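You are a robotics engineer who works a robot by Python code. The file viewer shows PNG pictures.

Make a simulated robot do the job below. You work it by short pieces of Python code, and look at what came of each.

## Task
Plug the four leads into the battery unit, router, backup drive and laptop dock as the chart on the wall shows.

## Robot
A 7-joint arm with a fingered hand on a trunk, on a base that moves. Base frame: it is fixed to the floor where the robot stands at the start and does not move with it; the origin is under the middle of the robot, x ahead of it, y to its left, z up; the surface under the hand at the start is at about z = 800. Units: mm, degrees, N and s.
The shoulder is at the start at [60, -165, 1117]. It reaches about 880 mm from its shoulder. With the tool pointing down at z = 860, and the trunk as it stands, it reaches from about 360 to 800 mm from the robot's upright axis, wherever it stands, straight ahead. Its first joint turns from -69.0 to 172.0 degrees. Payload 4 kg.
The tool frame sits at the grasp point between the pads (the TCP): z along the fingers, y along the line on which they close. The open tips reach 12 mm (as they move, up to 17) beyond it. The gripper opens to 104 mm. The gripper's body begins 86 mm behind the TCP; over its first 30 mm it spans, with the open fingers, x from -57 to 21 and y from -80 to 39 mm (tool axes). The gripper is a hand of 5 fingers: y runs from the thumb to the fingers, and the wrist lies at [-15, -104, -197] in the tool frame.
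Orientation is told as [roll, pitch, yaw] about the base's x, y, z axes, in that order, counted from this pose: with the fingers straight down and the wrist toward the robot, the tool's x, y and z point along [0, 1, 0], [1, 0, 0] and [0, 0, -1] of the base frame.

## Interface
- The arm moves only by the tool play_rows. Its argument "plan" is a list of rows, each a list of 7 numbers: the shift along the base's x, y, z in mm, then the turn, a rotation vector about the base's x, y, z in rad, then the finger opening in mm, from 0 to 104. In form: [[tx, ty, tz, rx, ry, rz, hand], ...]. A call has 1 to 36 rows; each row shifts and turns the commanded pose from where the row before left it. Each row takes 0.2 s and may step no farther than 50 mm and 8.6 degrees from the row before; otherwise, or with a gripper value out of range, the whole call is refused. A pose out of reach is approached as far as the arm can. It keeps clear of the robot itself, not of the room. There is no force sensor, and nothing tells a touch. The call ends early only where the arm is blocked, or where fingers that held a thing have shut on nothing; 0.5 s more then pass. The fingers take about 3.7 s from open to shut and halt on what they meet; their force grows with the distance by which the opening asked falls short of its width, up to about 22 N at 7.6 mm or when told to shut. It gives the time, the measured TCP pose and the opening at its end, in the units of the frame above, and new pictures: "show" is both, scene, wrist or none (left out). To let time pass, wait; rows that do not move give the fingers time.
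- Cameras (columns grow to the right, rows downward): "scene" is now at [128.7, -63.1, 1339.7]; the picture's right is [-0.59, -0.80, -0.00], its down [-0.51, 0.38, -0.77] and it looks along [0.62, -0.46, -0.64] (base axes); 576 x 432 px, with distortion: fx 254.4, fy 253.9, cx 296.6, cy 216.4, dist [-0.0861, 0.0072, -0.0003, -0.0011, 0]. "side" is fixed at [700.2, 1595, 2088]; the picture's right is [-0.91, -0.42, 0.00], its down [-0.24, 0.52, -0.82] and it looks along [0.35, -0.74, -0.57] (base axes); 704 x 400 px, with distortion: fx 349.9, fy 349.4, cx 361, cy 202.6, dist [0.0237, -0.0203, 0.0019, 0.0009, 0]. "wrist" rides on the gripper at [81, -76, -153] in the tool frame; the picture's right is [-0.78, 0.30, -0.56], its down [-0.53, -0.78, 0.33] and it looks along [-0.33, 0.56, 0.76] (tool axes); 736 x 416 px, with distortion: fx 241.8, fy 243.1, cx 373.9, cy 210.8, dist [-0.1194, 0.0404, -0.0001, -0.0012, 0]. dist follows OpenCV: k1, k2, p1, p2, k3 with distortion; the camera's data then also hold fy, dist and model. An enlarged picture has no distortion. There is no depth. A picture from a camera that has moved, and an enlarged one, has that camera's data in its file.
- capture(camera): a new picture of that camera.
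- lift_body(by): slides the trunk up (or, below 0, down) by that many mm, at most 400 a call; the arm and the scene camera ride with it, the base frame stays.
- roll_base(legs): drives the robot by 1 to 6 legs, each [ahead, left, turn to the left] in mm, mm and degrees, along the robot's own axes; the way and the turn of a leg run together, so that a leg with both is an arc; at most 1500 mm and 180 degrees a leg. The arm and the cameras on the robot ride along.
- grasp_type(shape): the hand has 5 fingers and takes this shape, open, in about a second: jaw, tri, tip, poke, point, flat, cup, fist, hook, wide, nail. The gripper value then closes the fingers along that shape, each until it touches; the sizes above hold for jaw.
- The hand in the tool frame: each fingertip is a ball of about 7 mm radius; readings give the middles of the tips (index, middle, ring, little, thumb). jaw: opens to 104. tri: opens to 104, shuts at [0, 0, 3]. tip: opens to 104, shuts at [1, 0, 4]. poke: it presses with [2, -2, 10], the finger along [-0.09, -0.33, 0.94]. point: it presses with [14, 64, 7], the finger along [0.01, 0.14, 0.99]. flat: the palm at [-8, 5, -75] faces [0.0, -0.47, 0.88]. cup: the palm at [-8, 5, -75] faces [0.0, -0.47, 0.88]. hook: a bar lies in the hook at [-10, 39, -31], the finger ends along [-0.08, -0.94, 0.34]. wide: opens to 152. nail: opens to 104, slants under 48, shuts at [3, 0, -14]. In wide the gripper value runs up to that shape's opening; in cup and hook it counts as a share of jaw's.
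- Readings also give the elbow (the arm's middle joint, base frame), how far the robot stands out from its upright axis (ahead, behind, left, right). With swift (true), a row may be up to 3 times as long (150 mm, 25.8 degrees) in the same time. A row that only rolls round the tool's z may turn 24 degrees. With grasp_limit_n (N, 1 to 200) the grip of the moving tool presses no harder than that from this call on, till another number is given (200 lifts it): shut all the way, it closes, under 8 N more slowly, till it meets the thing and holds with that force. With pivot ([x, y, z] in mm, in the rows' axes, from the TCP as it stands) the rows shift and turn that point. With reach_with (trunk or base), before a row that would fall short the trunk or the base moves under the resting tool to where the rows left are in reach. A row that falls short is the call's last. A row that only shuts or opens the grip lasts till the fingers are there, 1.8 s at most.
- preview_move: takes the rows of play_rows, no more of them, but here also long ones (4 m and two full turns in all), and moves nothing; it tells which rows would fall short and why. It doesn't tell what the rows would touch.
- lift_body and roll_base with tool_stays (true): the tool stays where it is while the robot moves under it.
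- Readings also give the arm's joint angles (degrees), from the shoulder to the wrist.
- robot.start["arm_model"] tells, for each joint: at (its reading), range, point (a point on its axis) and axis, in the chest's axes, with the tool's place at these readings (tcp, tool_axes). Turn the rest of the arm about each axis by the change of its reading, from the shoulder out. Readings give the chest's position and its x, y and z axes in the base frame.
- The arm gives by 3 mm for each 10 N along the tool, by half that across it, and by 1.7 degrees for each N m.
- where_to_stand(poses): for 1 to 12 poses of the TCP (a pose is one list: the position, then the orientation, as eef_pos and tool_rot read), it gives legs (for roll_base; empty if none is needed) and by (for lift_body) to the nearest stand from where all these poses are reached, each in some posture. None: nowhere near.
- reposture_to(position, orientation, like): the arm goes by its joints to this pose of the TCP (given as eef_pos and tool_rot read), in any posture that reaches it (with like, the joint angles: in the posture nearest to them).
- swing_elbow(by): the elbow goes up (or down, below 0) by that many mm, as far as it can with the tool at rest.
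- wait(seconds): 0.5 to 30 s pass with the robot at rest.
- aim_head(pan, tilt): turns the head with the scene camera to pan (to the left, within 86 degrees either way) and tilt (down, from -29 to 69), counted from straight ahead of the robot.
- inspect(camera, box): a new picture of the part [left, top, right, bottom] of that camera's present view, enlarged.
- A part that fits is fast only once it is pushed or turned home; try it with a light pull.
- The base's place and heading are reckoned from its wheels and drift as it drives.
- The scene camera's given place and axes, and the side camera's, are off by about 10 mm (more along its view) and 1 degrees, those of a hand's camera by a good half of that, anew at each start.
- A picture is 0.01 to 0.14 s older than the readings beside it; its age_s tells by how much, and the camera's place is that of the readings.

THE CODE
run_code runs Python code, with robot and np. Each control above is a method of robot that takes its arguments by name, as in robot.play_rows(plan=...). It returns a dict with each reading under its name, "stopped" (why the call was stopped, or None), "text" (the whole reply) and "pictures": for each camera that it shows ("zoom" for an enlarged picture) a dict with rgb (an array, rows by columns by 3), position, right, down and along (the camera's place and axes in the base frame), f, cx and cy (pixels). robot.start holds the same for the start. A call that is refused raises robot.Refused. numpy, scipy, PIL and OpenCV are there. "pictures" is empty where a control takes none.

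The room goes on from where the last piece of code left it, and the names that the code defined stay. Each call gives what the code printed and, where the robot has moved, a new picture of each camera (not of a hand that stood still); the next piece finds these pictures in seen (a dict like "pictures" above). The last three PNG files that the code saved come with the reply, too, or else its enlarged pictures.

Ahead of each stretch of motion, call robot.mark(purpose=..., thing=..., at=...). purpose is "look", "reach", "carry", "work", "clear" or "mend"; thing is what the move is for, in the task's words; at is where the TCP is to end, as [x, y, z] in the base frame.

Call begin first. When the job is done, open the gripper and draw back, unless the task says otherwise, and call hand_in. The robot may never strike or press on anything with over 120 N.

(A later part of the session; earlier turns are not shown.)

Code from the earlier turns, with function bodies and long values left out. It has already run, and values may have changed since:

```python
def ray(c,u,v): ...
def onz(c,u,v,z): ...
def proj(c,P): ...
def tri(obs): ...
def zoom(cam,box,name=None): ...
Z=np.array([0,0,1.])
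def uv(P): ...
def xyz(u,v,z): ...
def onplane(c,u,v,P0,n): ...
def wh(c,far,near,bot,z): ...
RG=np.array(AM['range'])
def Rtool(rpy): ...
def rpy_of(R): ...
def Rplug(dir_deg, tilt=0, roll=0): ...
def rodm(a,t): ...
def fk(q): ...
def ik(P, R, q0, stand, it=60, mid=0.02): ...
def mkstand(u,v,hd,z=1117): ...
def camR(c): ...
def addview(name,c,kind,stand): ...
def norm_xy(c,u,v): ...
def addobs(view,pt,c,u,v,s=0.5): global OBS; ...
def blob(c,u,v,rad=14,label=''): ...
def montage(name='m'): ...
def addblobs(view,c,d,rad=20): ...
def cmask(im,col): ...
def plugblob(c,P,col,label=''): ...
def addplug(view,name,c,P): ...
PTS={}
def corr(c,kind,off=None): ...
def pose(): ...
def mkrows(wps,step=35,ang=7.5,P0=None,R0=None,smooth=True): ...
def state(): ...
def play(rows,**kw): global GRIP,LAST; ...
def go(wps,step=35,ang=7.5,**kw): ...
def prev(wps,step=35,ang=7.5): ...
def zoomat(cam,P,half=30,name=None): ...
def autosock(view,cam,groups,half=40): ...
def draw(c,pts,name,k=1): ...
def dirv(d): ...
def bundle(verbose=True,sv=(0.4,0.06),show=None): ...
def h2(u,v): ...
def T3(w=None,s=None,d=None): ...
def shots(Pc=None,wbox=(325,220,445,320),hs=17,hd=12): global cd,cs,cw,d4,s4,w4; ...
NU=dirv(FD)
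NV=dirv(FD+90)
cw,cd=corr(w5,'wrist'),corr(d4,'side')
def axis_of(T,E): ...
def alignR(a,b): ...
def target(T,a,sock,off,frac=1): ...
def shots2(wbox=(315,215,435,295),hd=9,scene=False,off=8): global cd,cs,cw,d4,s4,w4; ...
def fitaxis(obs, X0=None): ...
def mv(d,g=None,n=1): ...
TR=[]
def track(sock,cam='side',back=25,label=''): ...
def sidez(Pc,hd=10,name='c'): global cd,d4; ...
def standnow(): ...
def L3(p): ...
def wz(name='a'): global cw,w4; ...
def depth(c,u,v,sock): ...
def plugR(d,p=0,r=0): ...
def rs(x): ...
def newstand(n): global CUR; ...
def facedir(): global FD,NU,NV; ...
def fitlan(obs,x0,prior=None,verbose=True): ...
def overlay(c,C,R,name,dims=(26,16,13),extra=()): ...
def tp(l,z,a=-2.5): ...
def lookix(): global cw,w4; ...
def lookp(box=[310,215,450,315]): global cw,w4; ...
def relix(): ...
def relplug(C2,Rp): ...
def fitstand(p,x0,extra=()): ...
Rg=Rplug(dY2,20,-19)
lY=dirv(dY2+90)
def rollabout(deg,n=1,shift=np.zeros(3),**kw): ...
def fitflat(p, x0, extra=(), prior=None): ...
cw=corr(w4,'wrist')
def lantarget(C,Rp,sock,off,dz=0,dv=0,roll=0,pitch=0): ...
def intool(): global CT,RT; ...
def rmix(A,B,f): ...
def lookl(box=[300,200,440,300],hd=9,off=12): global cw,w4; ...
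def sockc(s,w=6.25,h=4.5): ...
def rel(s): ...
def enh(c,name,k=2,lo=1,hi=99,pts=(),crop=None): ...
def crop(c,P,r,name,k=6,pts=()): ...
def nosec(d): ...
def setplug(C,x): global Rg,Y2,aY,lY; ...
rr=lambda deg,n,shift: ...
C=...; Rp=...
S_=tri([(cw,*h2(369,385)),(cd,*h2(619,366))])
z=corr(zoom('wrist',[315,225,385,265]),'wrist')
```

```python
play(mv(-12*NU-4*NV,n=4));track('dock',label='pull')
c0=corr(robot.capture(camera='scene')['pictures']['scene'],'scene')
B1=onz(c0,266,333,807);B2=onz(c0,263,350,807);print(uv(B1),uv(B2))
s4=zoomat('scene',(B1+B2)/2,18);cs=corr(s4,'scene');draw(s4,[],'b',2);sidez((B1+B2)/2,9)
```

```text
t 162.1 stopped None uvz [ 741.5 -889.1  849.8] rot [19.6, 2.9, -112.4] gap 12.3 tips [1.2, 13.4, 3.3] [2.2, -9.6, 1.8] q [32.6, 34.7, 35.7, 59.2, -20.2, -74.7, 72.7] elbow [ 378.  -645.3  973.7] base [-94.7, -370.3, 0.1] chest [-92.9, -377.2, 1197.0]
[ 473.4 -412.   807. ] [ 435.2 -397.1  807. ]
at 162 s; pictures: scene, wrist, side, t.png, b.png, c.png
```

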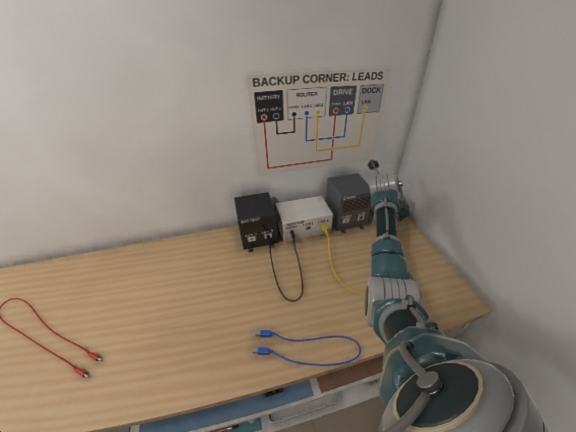

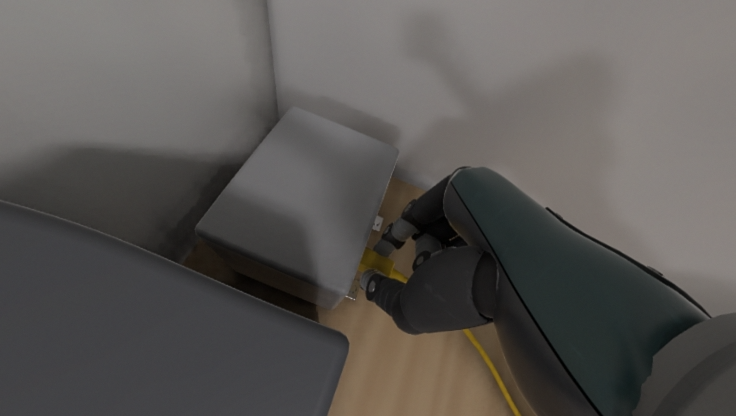

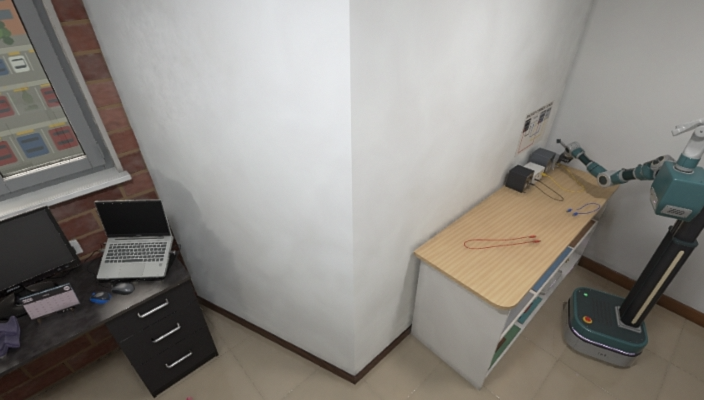

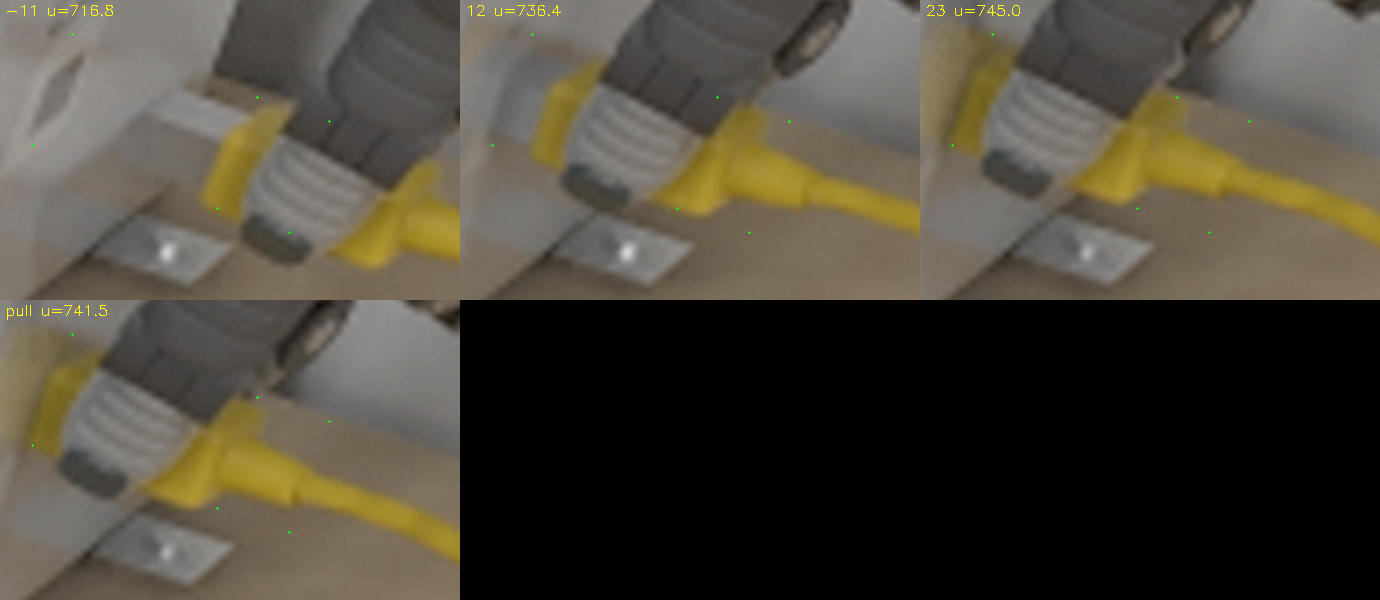

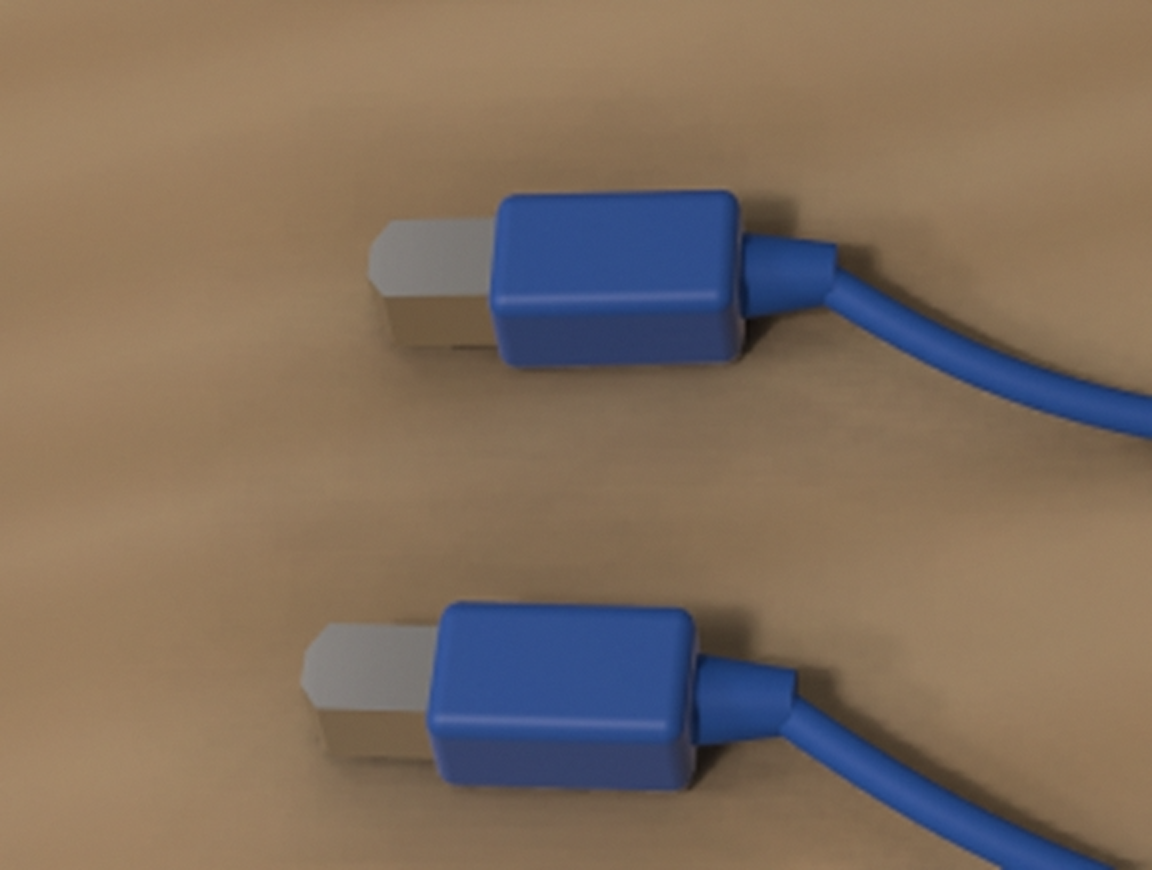

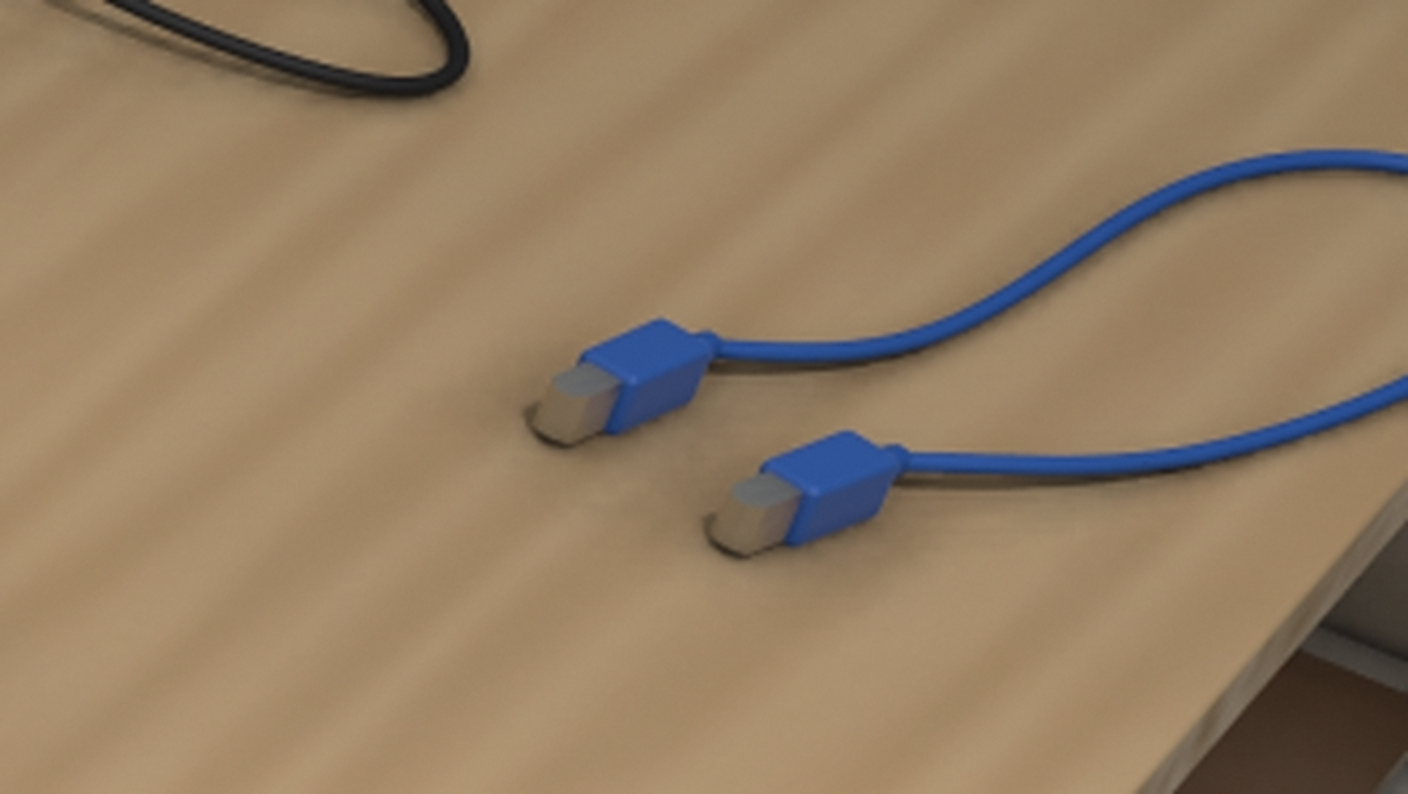

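```python
KS=[(23.8,5.85,4.1),(26,5.85,1.75),(26,5.85,-1.75),(23.8,5.85,-4.1),(13,5.85,4.1),(13,5.85,-4.1),(23.8,-5.85,-4.1),(-23.6,0,0)]
pri=[(4,0,1),(5,90,3),(2,807.2,0.3)]
Cb2,Rb2,xb2=fitlan([(cs,k,*q,3) for k,q in zip(KS,[(329,623),(305,649),(302,682),(320,708),(436,626),(429,711),(328,756),(793,700)])]+[(cd,(-23.6,0,0),900,458,3)],[435,-397,807,73,0,90],pri)
Cb1,Rb1,xb1=fitlan([(cs,k,*q,3) for k,q in zip(KS,[(395,220),(371,245),(368,274),(385,296),(496,218),(491,294),(393,346),(834,271)])]+[(cd,(-23.6,0,0),711,344,3)],[473,-412,807,73,0,90],pri)
print(RG.tolist())
q0=[20,15,22,110,-24,-100,65];Cc,RC=standnow()
for d in (73,100,125,150):
  for P_ in (Cb2,Cb1,xyz(520,-480,807)):
    for r in (-19,0):
        q,e,a,el,wr=ik(P_+8*Z,Rplug(d,20,r),q0,(Cc,RC),it=200);print(d,uv(P_)[:2],r,q,round(e,1),round(a,1),el,wr)
```

```text
centre [ 432.4 -397.4  807. ] dir,pitch,roll [72.9  1.1 90.2] sd [0.2 0.1 0.3 0.4 0.8 1.4] res [ 0.2 -0.2 -0.3 -0.8 -1.1  0.5 -0.9  0.4  0.3 -0.5 -1.   0.1  0.2  0.3
  2.2 -0.3  0.9 -0.4  1.1  0.1 -0.7]
centre [ 472.  -410.6  807. ] dir,pitch,roll [75.6  1.1 89.9] sd [0.2 0.1 0.3 0.5 0.8 1.5] res [-0.9 -0.3 -0.6 -1.  -0.6  0.4  0.1  0.4 -0.5 -0.5 -0.8  0.1  0.7  0.4
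  2.4 -0.1  0.8 -0.2  1.1 -0.  -0.6]
[[-66.0, 170.0], [-23.0, 147.0], [-147.0, 147.0], [2.0, 144.0], [-164.0, 164.0], [-115.0, 115.0], [-172.0, 172.0]]
73 [ 432.4 -397.4] -19 [-34.4  13.2 -17.  137.3 -41.1 -57.   71.9] 0.0 0.0 [  22.1 -642.9  911.9] [ 258.  -429.4  951.4]
73 [ 432.4 -397.4] 0 [-25.6  11.   -8.  140.6 -11.8 -76.2  57.5] 0.0 0.0 [  61.3 -617.6  886.7] [ 308.7 -444.9  995.2]
73 [ 472.  -410.6] -19 [-29.5  13.1 -10.8 134.8 -31.8 -56.2  66.1] 0.0 0.0 [  46.8 -635.   898. ] [ 297.7 -442.5  951.4]
73 [ 472.  -410.6] 0 [-19.9  11.9  -2.6 136.5  -5.2 -77.   54. ] 0.0 0.0 [  93.8 -613.   876.8] [ 348.4 -458.   995.3]
73 [ 520. -480.] -19 [-28.3  14.3   6.1 131.4 -11.6 -49.7  53.6] 0.0 0.0 [  58.4 -644.   897.6] [ 345.7 -512.   951.4]
73 [ 520. -480.] 0 [-17.6  15.5  12.3 130.8  10.3 -74.3  44.7] 0.0 0.0 [ 116.1 -631.9  879.5] [ 396.3 -527.5  995.2]
100 [ 432.4 -397.4] -19 [-38.2  20.7  -1.  137.1   4.5 -38.1  34.9] 0.0 0.0 [  30.8 -690.9  934.3] [ 291.5 -505.1  951.4]
100 [ 432.4 -397.4] 0 [-25.   18.8   2.5 138.1  19.8 -69.9  30.5] 0.0 0.0 [  86.3 -659.8  896.8] [ 343.7 -495.9  995.2]
100 [ 472.  -410.6] -19 [-32.4  23.    2.6 133.1  12.9 -39.9  31.3] 0.0 0.0 [  64. -693.  922.] [ 331.2 -518.2  951.4]
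100 [ 472.  -410.6] 0 [-19.3  21.1   5.6 132.7  25.4 -70.9  28.5] 0.0 0.0 [ 121.1 -661.5  891.4] [ 383.4 -509.   995.3]
100 [ 520. -480.] -19 [-31.3  27.9  14.9 125.6  35.6 -37.5  17.5] 0.0 0.0 [  86.3 -716.8  931.9] [ 379.2 -587.6  951.4]
100 [ 520. -480.] 0 [-17.3  25.4  17.4 124.1  39.6 -69.9  18.4] 0.0 0.0 [ 143.1 -681.9  900. ] [ 431.4 -578.4  995.2]
125 [ 432.4 -397.4] -19 [-35.   38.8   3.3 130.4  50.7 -32.6   1.2] 0.0 0.0 [ 106.8 -762.6  968.4] [ 350.2 -554.5  951.4]
125 [ 432.4 -397.4] 0 [-20.1  29.4   5.  131.2  46.5 -69.7   8.3] 0.0 0.0 [ 139.7 -701.5  912.2] [ 393.6 -524.1  995.2]
125 [ 472.  -410.6] -19 [-29.4  40.7   4.7 124.9  58.9 -34.4  -3.4] 0.0 0.0 [ 134.9 -761.8  963. ] [ 389.9 -567.7  951.4]
125 [ 472.  -410.6] 0 [-14.7  31.8   6.1 124.9  51.3 -70.1   5.8] 0.0 0.0 [ 171.4 -703.   912.8] [ 433.3 -537.3  995.2]
125 [ 520. -480.] -19 [-26.7  37.8  17.2 114.5  79.5 -44.5 -24.3] 0.0 0.0 [ 137.8 -750.2  951.1] [ 437.9 -637.1  951.4]
125 [ 520. -480.] 0 [-13.2  36.2  15.  114.5  63.4 -71.   -5.3] 0.0 0.0 [ 189.7 -721.7  927.7] [ 481.3 -606.7  995.2]
150 [ 432.4 -397.4] -19 [-23.4  40.4   5.1 119.7  85.9 -52.7 -36.2] 0.0 0.0 [ 157.3 -752.1  952.1] [ 424.3 -574.5  951.4]
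150 [ 432.4 -397.4] 0 [-10.7  40.3  -1.2 122.1  68.1 -72.2 -12.3] 0.0 0.0 [ 208.3 -730.3  937.4] [ 450.8 -528.6  995.2]
150 [ 472.  -410.6] -19 [-17.   40.    6.  112.9  88.8 -57.5 -38.9] 0.0 0.0 [ 182.4 -740.9  942.8] [ 464.  -587.7  951.4]
150 [ 472.  -410.6] 0 [ -5.2  41.7  -1.5 114.9  72.2 -73.3 -16.1] 0.0 0.0 [ 234.5 -727.2  941.2] [ 490.5 -541.8  995.2]
150 [ 520. -480.] -19 [-12.7  40.2  14.2 100.5  96.  -68.5 -48.5] 0.0 0.0 [ 201.5 -737.1  941.9] [ 511.9 -657.1  951.4]
150 [ 520. -480.] 0 [ -3.9  46.1   4.6 103.4  81.8 -76.  -27.8] 0.0 0.0 [ 248.5 -743.9  960.9] [ 538.4 -611.2  995.2]
at 162 s; pictures: none, as the robot has not moved
```

```python
setplug(Cb2,xb2)
P,R=pose()
robot.mark(purpose='clear',thing='yellow lead at dock LAN',at=L3(P-50*NU+52*Z))
play(mv(2.5*NU,24)+mv(0*NU,24))
P,R=pose()
wps=[(P-8*NU+16*Z,R,24,12),(P-50*NU+50*Z+20*NV,R,24),(xyz(570,-640,910),rmix(R,Rg,.45),14),(tp(-25,880,-20),Rg,14),(tp(-4.5,850,-1.5),Rg,14,22),(tp(-4.5,832,-1.5),Rg,14,12)]
rows=mkrows(wps,38,6.5);t=robot.preview_move(plan=rows)['text'];print(t)
if 'every row' in t:
    robot.mark(purpose='reach',thing='blue lead, first plug',at=L3(tp(-4.8,818,-1.5)))
    go(wps,38,6.5);C=Cb2;lookp([310,215,450,315])
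```

```text
t 163.0 stopped None uvz [ 740.8 -888.4  850.6] rot [19.6, 3.1, -112.5] gap 23.1 tips [0.4, 18.8, 2.9] [1.0, -15.4, 1.8] q [33.2, 34.8, 35.5, 58.3, -20.3, -74.7, 72.7] elbow [ 377.1 -647.8  979.5] base [-95.1, -370.1, 0.1] chest [-94.3, -376.2, 1197.0]
would fall short: row 14, 15, 16, 17, 18 (row 14: joint 4 at its end (1 is at the shoulder); short by 9.0 mm and 1.0 degrees; another posture of the arm reaches the last pose; with reach_with the robot looks for a place from which the rows are in reach)
fingertips at the last pose, as now bent (base frame): [[268.0, -532.0, 834.0], [222.0, -532.0, 880.0], [209.0, -545.0, 880.0], [200.0, -555.0, 879.0], [244.0, -512.0, 824.0]]
at 163 s; pictures: scene, wrist, side
```

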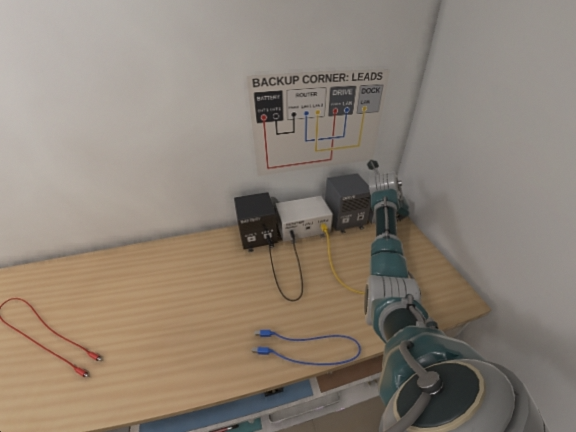

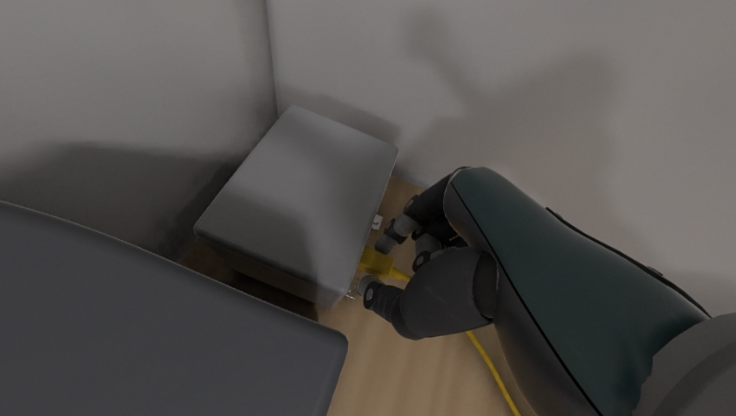

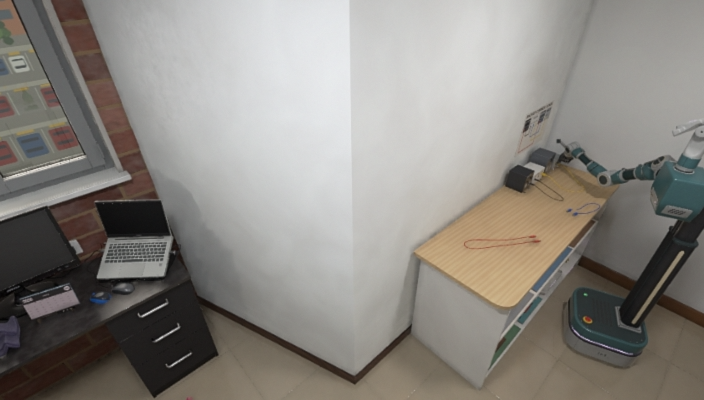

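```python
Cc,RC=standnow()
for dz in (0,40,70,100):
  print('dz',dz)
  for nm,P_,R_ in (('hover',tp(-25,880,-20),Rg),('b2',Cb2+3*Z,Rplug(73,20,0)),('b2 lift',Cb2+40*Z,Rplug(73,20,0)),('dlan',PTS['dlan']-5*NU,Rplug(0,20,3)),('lan1',PTS['lan1']-5*NU,Rplug(0,20,3)),('out1',PTS['out1']-5*NU-12*Z,Rplug(0,22,0))):
        q,e,a,el,wr=ik(P_,R_,q0,(Cc+dz*Z,RC),it=200);print('  ',nm,q,round(e,1),round(a,1),el,wr)
```

```text
dz 0
   hover [-33.8  14.  -11.5 144.  -30.9 -64.9  61.7] 36.7 4.6 [  26.9 -647.2  911.1] [ 267.6 -450.8  990.6]
   b2 [-25.7  11.1  -8.  139.6 -11.7 -75.2  57.7] 0.0 0.0 [  59.3 -618.1  887.2] [ 308.7 -444.9  990.2]
   b2 lift [-22.2  10.3  -7.5 144.  -10.5 -83.5  55.1] 6.1 0.8 [  75.2 -607.6  879.4] [ 310.8 -444.2 1023. ]
   dlan [ 34.3  24.7  35.   66.1 -27.7 -77.8  74. ] 0.0 0.0 [ 383.  -592.8  954.6] [ 672.  -709.  1030.8]
   lan1 [ 35.9   6.1  25.3  76.3 -42.1 -87.7  84.4] 0.0 0.0 [ 370.9 -482.   934.1] [ 674.4 -518.2 1030.9]
   out1 [ 40.5  -5.    8.5  64.6 -50.9 -92.9 105.9] 0.0 0.0 [ 366.9 -407.   951.5] [ 670.7 -323.  1010.7]
dz 40
   hover [-36.2  13.5 -11.3 142.  -34.1 -57.2  66.4] 0.0 0.0 [  14.1 -648.5  957.9] [ 261.6 -452.8 1014.7]
   b2 [-27.9  11.3  -8.5 133.5 -13.3 -67.1  60.2] 0.0 0.0 [  48.5 -623.2  932.6] [ 308.7 -444.9  990.2]
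   b2 lift [-25.9  11.1  -8.  139.2 -11.8 -74.5  57.9] 0.0 0.0 [  58.3 -618.7  927.7] [ 308.7 -444.9 1027.2]
   dlan [ 32.3  24.7  34.3  61.4 -27.  -72.8  77.8] 0.0 0.0 [ 375.1 -595.6  988.3] [ 672.  -709.  1030.8]
   lan1 [ 33.4   7.1  24.   72.1 -40.1 -83.8  89.2] 0.0 0.0 [ 361.6 -491.3  965.8] [ 674.4 -518.2 1030.9]
   out1 [ 39.2  -4.    7.6  59.3 -49.4 -89.  110.9] 0.0 0.0 [ 364.2 -414.1  986.2] [ 670.7 -323.  1010.7]
dz 70
   hover [-37.3  12.5 -11.  136.9 -36.7 -51.8  69.7] 0.0 0.0 [   6.5 -645.5  990.4] [ 261.6 -452.8 1014.7]
   b2 [-28.8  11.1  -8.8 128.5 -14.5 -61.5  61.9] 0.0 0.0 [  43.8 -623.8  964.5] [ 308.7 -444.9  990.2]
   b2 lift [-27.6  11.3  -8.4 134.6 -13.  -68.4  59.8] 0.0 0.0 [  50.  -622.7  961.9] [ 308.7 -444.9 1027.2]
   dlan [ 31.5  24.8  33.7  57.  -27.1 -68.6  80.7] 0.0 0.0 [ 371.8 -597.3 1016. ] [ 672.  -709.  1030.8]
   lan1 [ 32.1   7.8  23.1  68.2 -39.3 -80.5  92.7] 0.0 0.0 [ 356.9 -496.9  991.9] [ 674.4 -518.2 1030.9]
   out1 [ 39.   -3.4   7.1  54.4 -48.8 -85.6 114.8] 0.0 0.0 [ 364.4 -417.8 1014.9] [ 670.7 -323.  1010.7]
dz 100
   hover [-37.8  11.2 -10.5 131.7 -39.5 -46.7  72.9] 0.0 0.0 [   1.  -639.4 1020.7] [ 261.6 -452.8 1014.7]
   b2 [-29.   10.7  -9.  123.3 -15.9 -56.3  63.5] 0.0 0.0 [  41.5 -622.1  994.8] [ 308.7 -444.9  990.2]
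   b2 lift [-28.6  11.2  -8.7 129.7 -14.2 -62.8  61.5] 0.0 0.0 [  44.7 -623.8  994.2] [ 308.7 -444.9 1027.2]
   dlan [ 31.3  25.1  33.   51.6 -27.6 -64.1  83.8] 0.0 0.0 [ 371.3 -598.9 1046.1] [ 672.  -709.  1030.8]
   lan1 [ 31.4   8.3  22.5  63.6 -38.9 -76.8  96.2] 0.0 0.0 [ 354.4 -501.1 1019.9] [ 674.4 -518.2 1030.9]
   out1 [ 39.3  -2.9   7.   48.3 -48.8 -81.8 119. ] 0.0 0.0 [ 367.1 -419.9 1046.4] [ 670.7 -323.  1010.7]
at 163 s; pictures: none, as the robot has not moved
```

```python
P,R=pose()
go([(P-8*NU+16*Z,R,24,12),(P-40*NU+28*Z+10*NV,R,24,25)])
robot.mark(purpose='reach',thing='blue lead, first plug',at=L3(tp(-4.8,818,-1.5)))
LAST=robot.lift_body(by=70);state()
P,R=pose()
wps=[(xyz(570,-640,915),rmix(R,Rg,.5),14),(tp(-20,870,-15),Rg,14),(tp(-4.5,848,-1.5),Rg,14,22),(tp(-4.5,832,-1.5),Rg,14,12)]
rows=mkrows(wps,40,6.5);t=robot.preview_move(plan=rows)['text'];print(t)
if 'every row' in t:
    go(wps,40,6.5);C=Cb2;lookp([310,215,450,315])
```

```text
t 164.6 stopped None uvz [ 700.3 -879.8  877.6] rot [19.6, 3.1, -112.5] gap 23.2 tips [0.6, 19.0, 4.2] [0.4, -19.7, 3.1] q [26.5, 32.1, 39.5, 74.3, -18.5, -83.8, 68.6] elbow [ 354.6 -646.7  952.3] base [-95.0, -370.3, 0.1] chest [-94.4, -376.2, 1197.0]
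 err [-0.6  -1.87 -1.  ] [0. 0. 0.]
t 166.0 stopped None uvz [ 700.5 -879.6  947.6] rot [19.6, 3.1, -112.5] gap 23.2 tips [0.6, 19.0, 4.2] [0.4, -19.7, 3.1] q [26.1, 32.4, 39.1, 74.3, -18.0, -83.9, 69.1] elbow [ 347.8 -648.8 1023.7] base [-95.0, -370.2, 0.1] chest [-93.8, -375.6, 1266.2]
every row is in reach
fingertips at the last pose, as now bent (base frame): [[270.0, -532.0, 834.0], [225.0, -530.0, 869.0], [211.0, -542.0, 871.0], [202.0, -550.0, 872.0], [240.0, -509.0, 822.0]]
t 170.9 stopped None uvz [ 421.4 -396.7  831.6] rot [20.0, -18.7, -38.1] gap 14.2 tips [0.5, 15.6, 3.5] [0.7, -14.6, 3.2] q [-36.2, 11.8, -17.2, 128.1, -47.6, -49.3, 80.3] elbow [   6.  -639.6  987.6] base [-95.0, -370.2, 0.1] chest [-96.1, -373.8, 1268.6]
 err [-0.49  0.78  1.28] [ 0.09  0.29 -0.26]
at 171 s; pictures: scene, wrist, side, a.png, c.png
```

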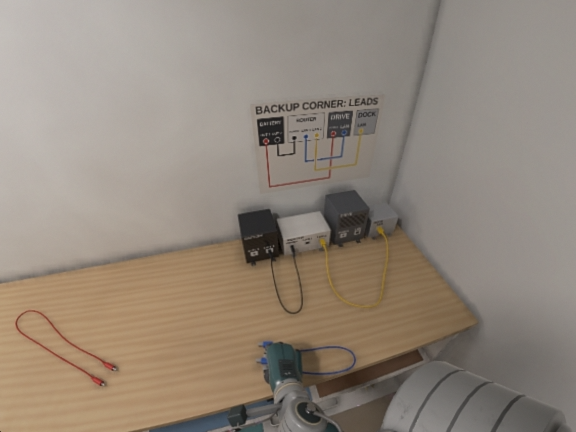

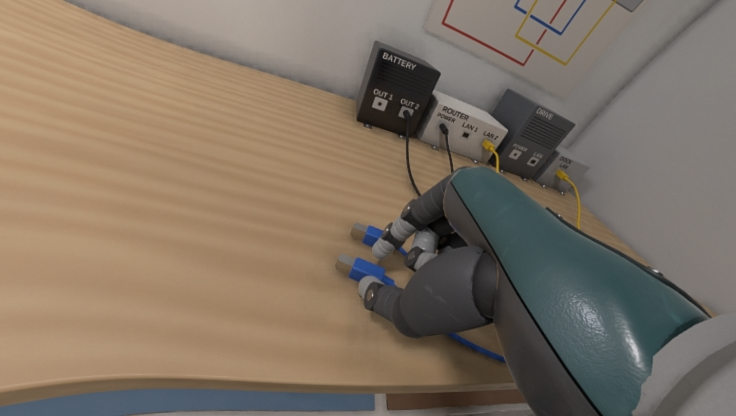

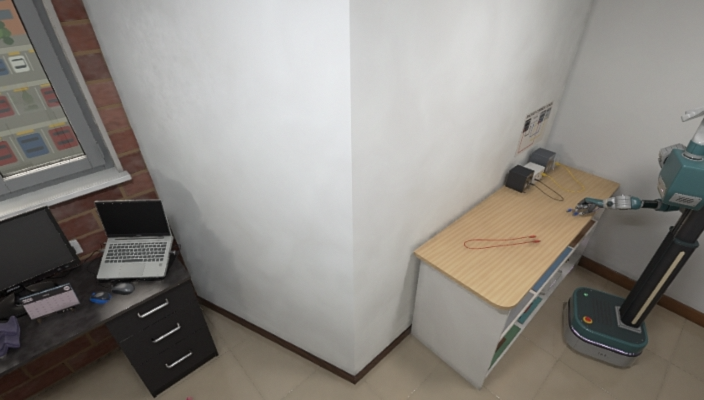

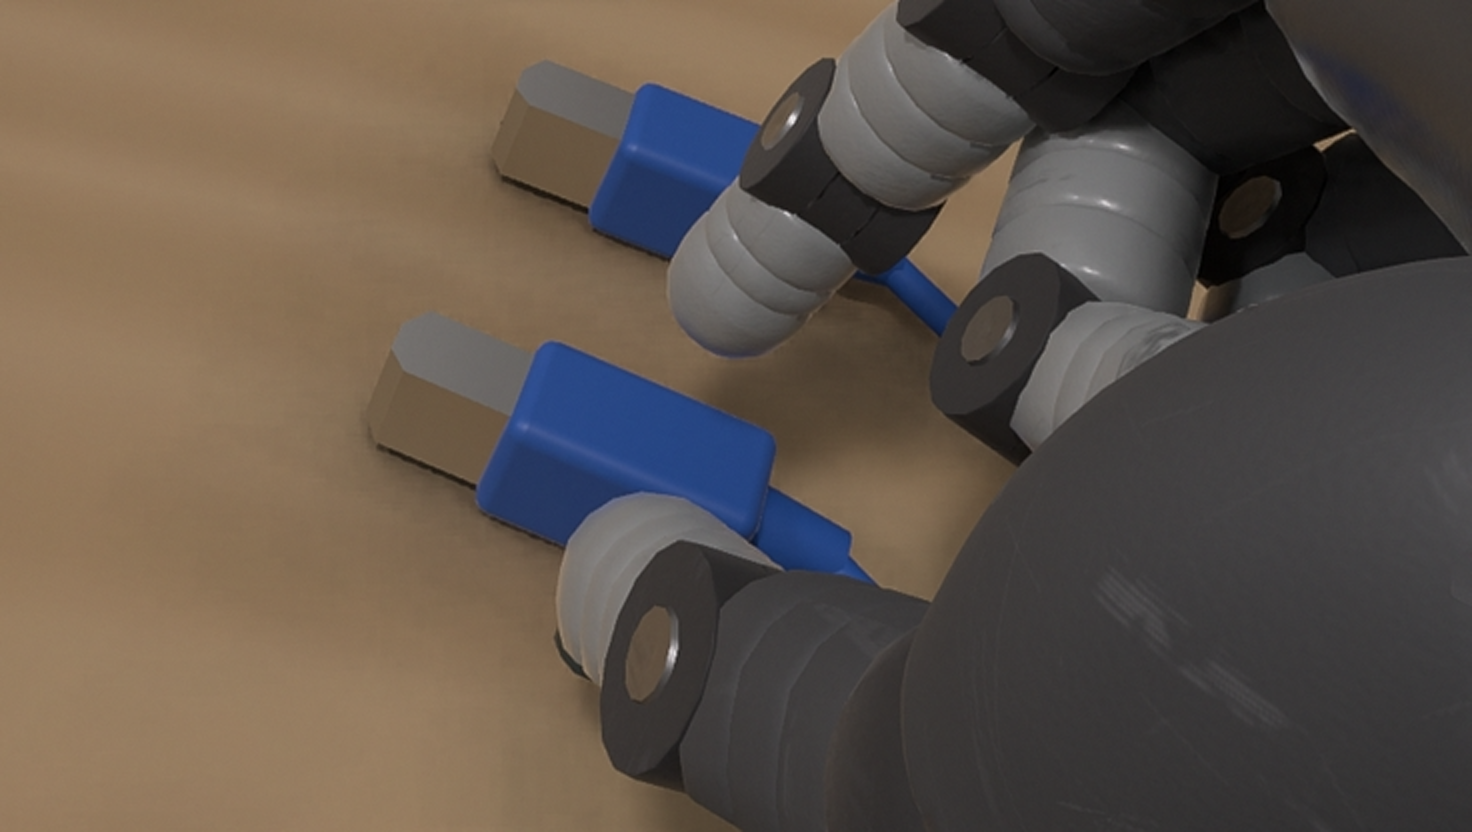

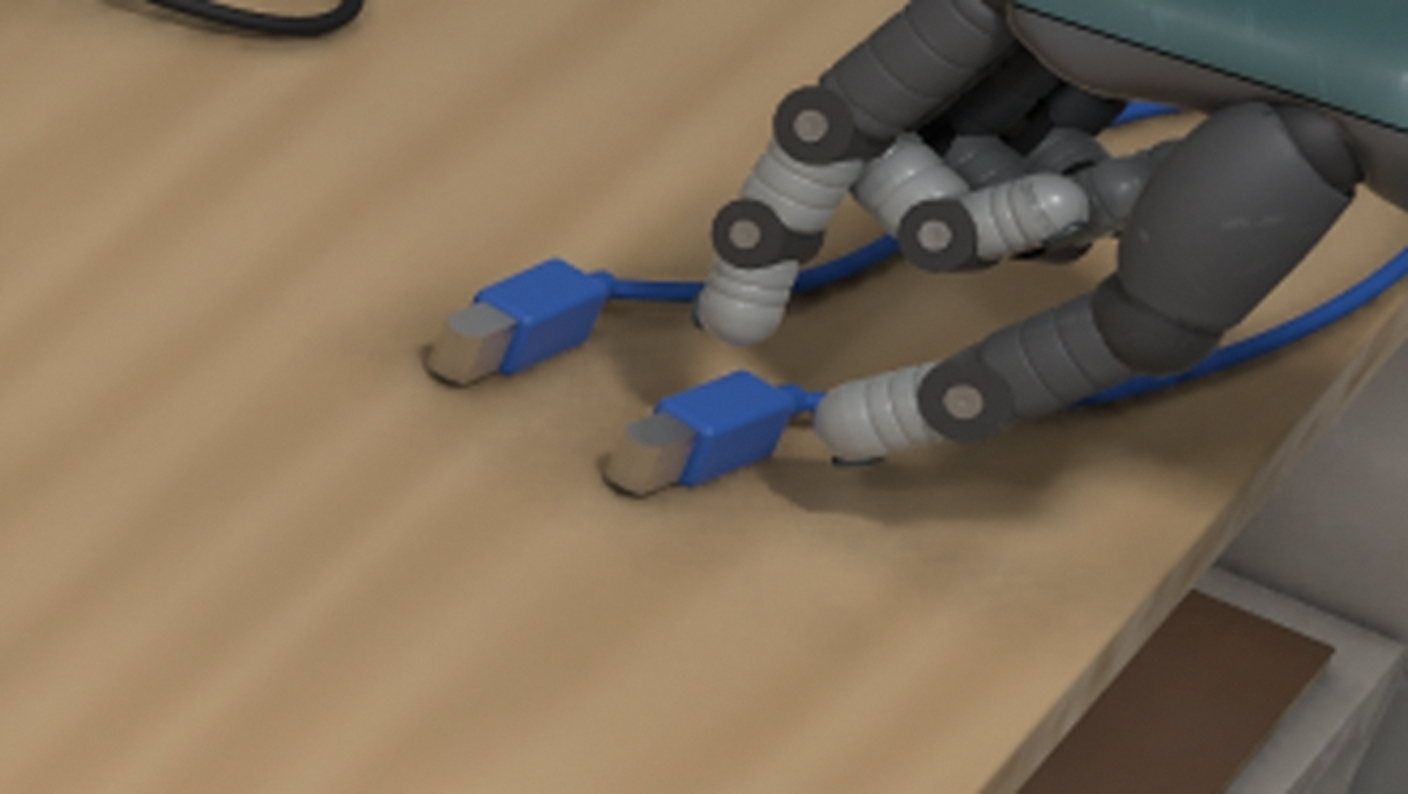

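```python
C,Rp,x=fitstand([(431,312),(402,327),(391,351),(406,373),(533,354),(510,416),(376,444),None],xb2,extra=[(cd,(-23.6,0,0),797,399,3)])
addview('S3b',seen['scene'],'scene',3);addview('W3b',seen['wrist'],'wrist',3)
autosock('S3b','scene',[['out1'],['lan1'],['dpow','dlan']],16);autosock('W3b','wrist',[['out1'],['lan1'],['dpow','dlan']],22);montage()
setplug(C,x);relix();TT=np.array([0.5,14.8,3.5])
go([(tp(-4.5,825,-1.5),Rg,14,7),(tp(-4.8,817.8,-1.5),Rg,14,4)]);relix()
robot.mark(purpose='work',thing='blue lead, first plug: tip it flat',at=L3(pose()[0]-14*lY-8*Z))
play(mv(-2.5*lY-0.2*Z)+mv(-2.5*lY-0.4*Z)+mv(-2.5*lY-0.6*Z));relix();lookp()
```

```text
centre [ 432.5 -398.6  807. ] dir,pitch,roll [73.6  0.7 90.3] sd [0.3 0.2 0.3 0.7 0.7 1.4] res [-0.   0.6  0.4 -1.9  0.3 -1.  -0.3  0.9 -0.4  0.4  0.   0.8 -0.4  0.4
  0.4 -2.2  0.7  0.1 -0.8]
a 0.1 l -4.7 z 833.6
a 0.6 l 24.0 z 824.3
t 172.5 stopped None uvz [ 424.2 -399.9  818.3] rot [20.4, -19.4, -37.1] gap 16.8 tips [0.5, 15.6, 3.5] [0.4, -16.1, 2.9] q [-36.5, 12.0, -16.4, 125.5, -49.1, -45.9, 82.5] elbow [   5.1 -640.7  988. ] base [-95.0, -370.2, 0.1] chest [-96.4, -373.7, 1268.6]
 err [ 2.43 -1.1   2.37] [ 0.25 -0.49  0.17]
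a -1.8 l -8.2 z 820.6
a -2.2 l 21.9 z 810.5
t 173.6 stopped None uvz [ 428.7 -401.8  817.2] rot [20.5, -19.4, -37.1] gap 14.3 tips [0.2, 14.6, 5.2] [0.8, -15.2, 2.4] q [-35.6, 12.6, -15.8, 125.0, -47.6, -45.8, 82.1] elbow [  14.1 -642.6  984.7] base [-95.0, -370.2, 0.1] chest [-96.5, -373.7, 1268.6]
a -2.1 l -12.6 z 817.5
a -2.5 l 16.4 z 810.3
at 174 s; pictures: scene, wrist, side, m.png, a.png, c.png
```

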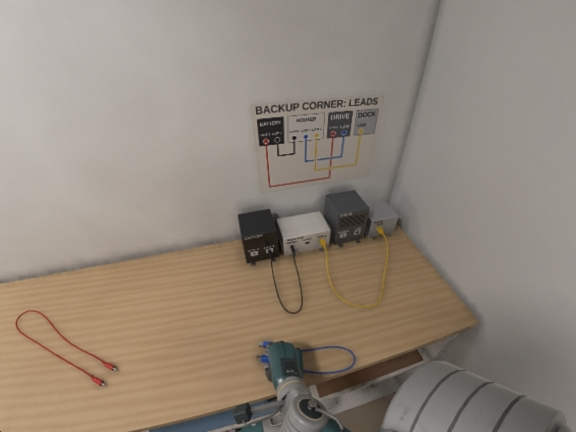

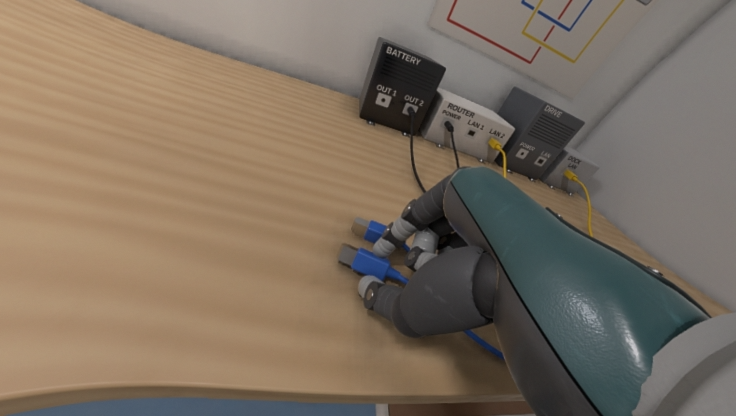

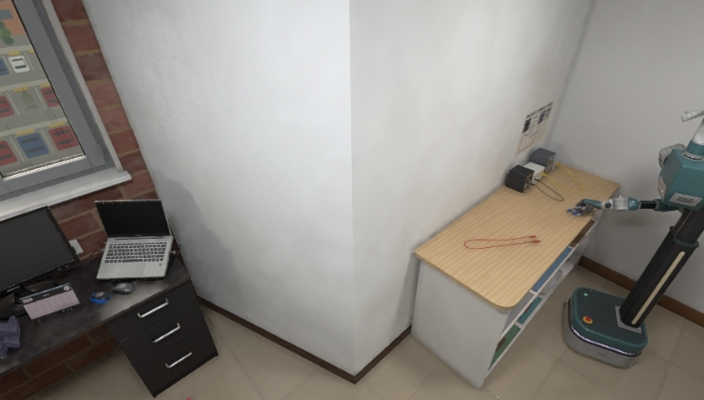

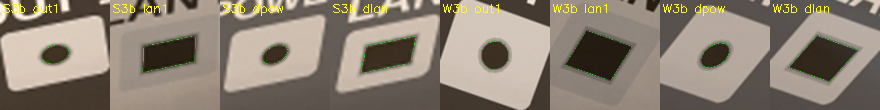

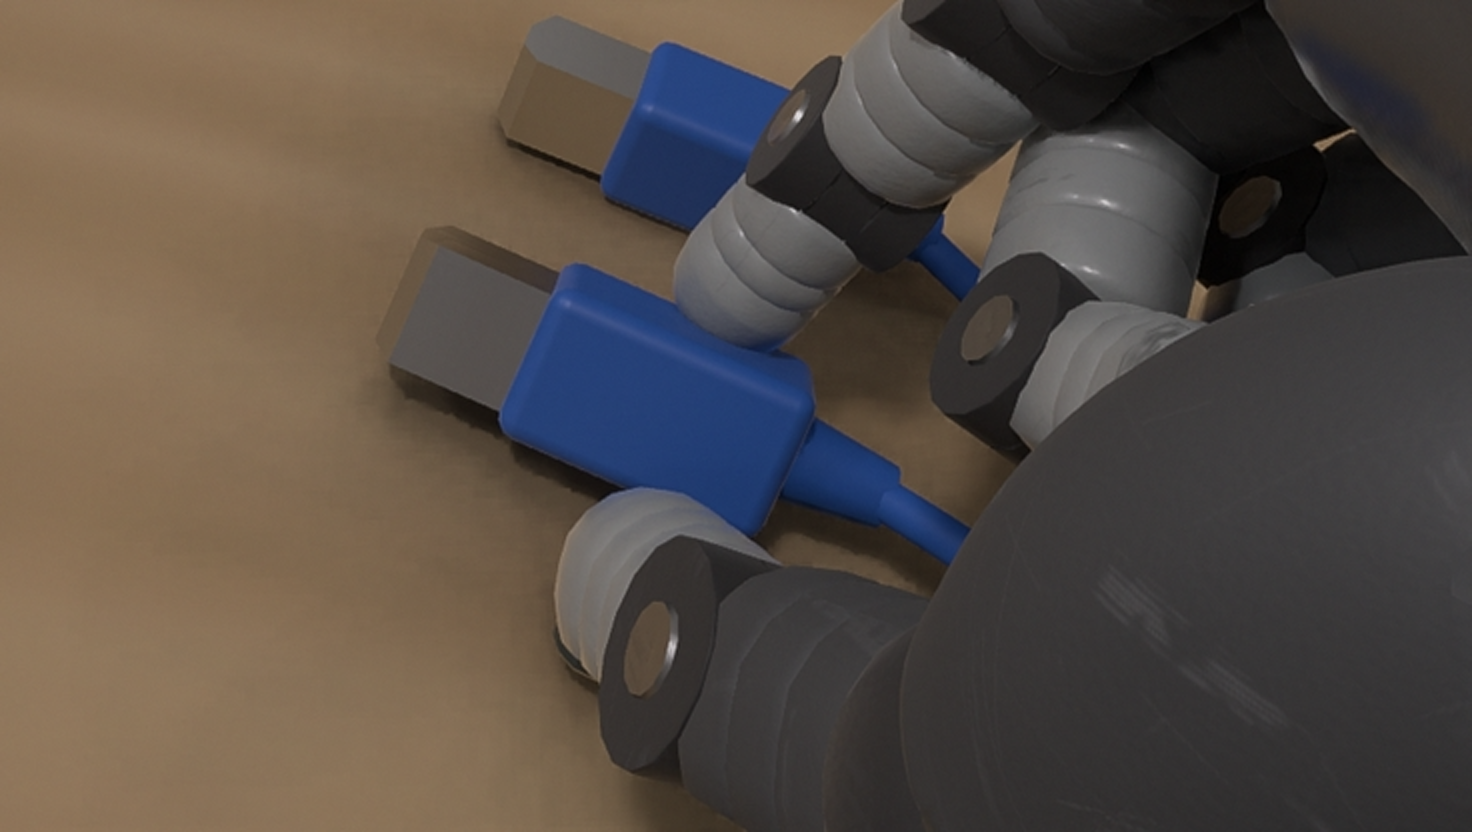

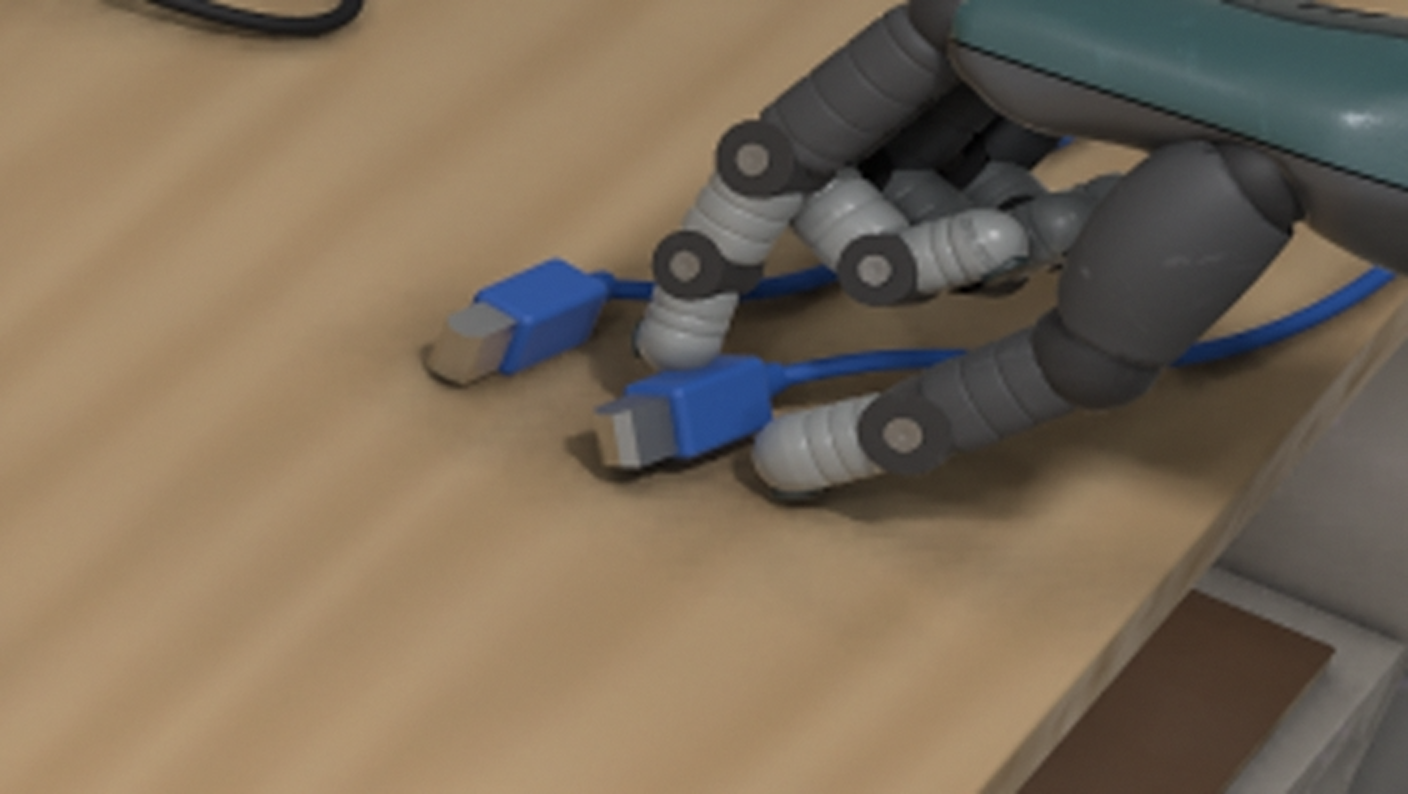

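```python
P,R=pose();pv=R@np.array([0,-15,2.8])
play(mv(-2.5*lY-1.2*Z)+rr(9,3,-1*lY-0.3*Z),pivot=L3(pv));relix();lookp()
```

```text
t 175.0 stopped None uvz [ 434.2 -403.5  816.1] rot [20.2, -10.6, -37.3] gap 12.3 tips [0.1, 15.4, 4.4] [-0.4, -13.5, 3.1] q [-31.5, 16.6, -15.0, 127.4, -30.6, -54.3, 75.2] elbow [  43.4 -656.   979.1] base [-95.0, -370.2, 0.1] chest [-96.5, -373.8, 1268.6]
a -2.6 l -18.9 z 814.9
a -3.4 l 9.7 z 810.6
at 175 s; pictures: scene, wrist, side, a.png, c.png
```

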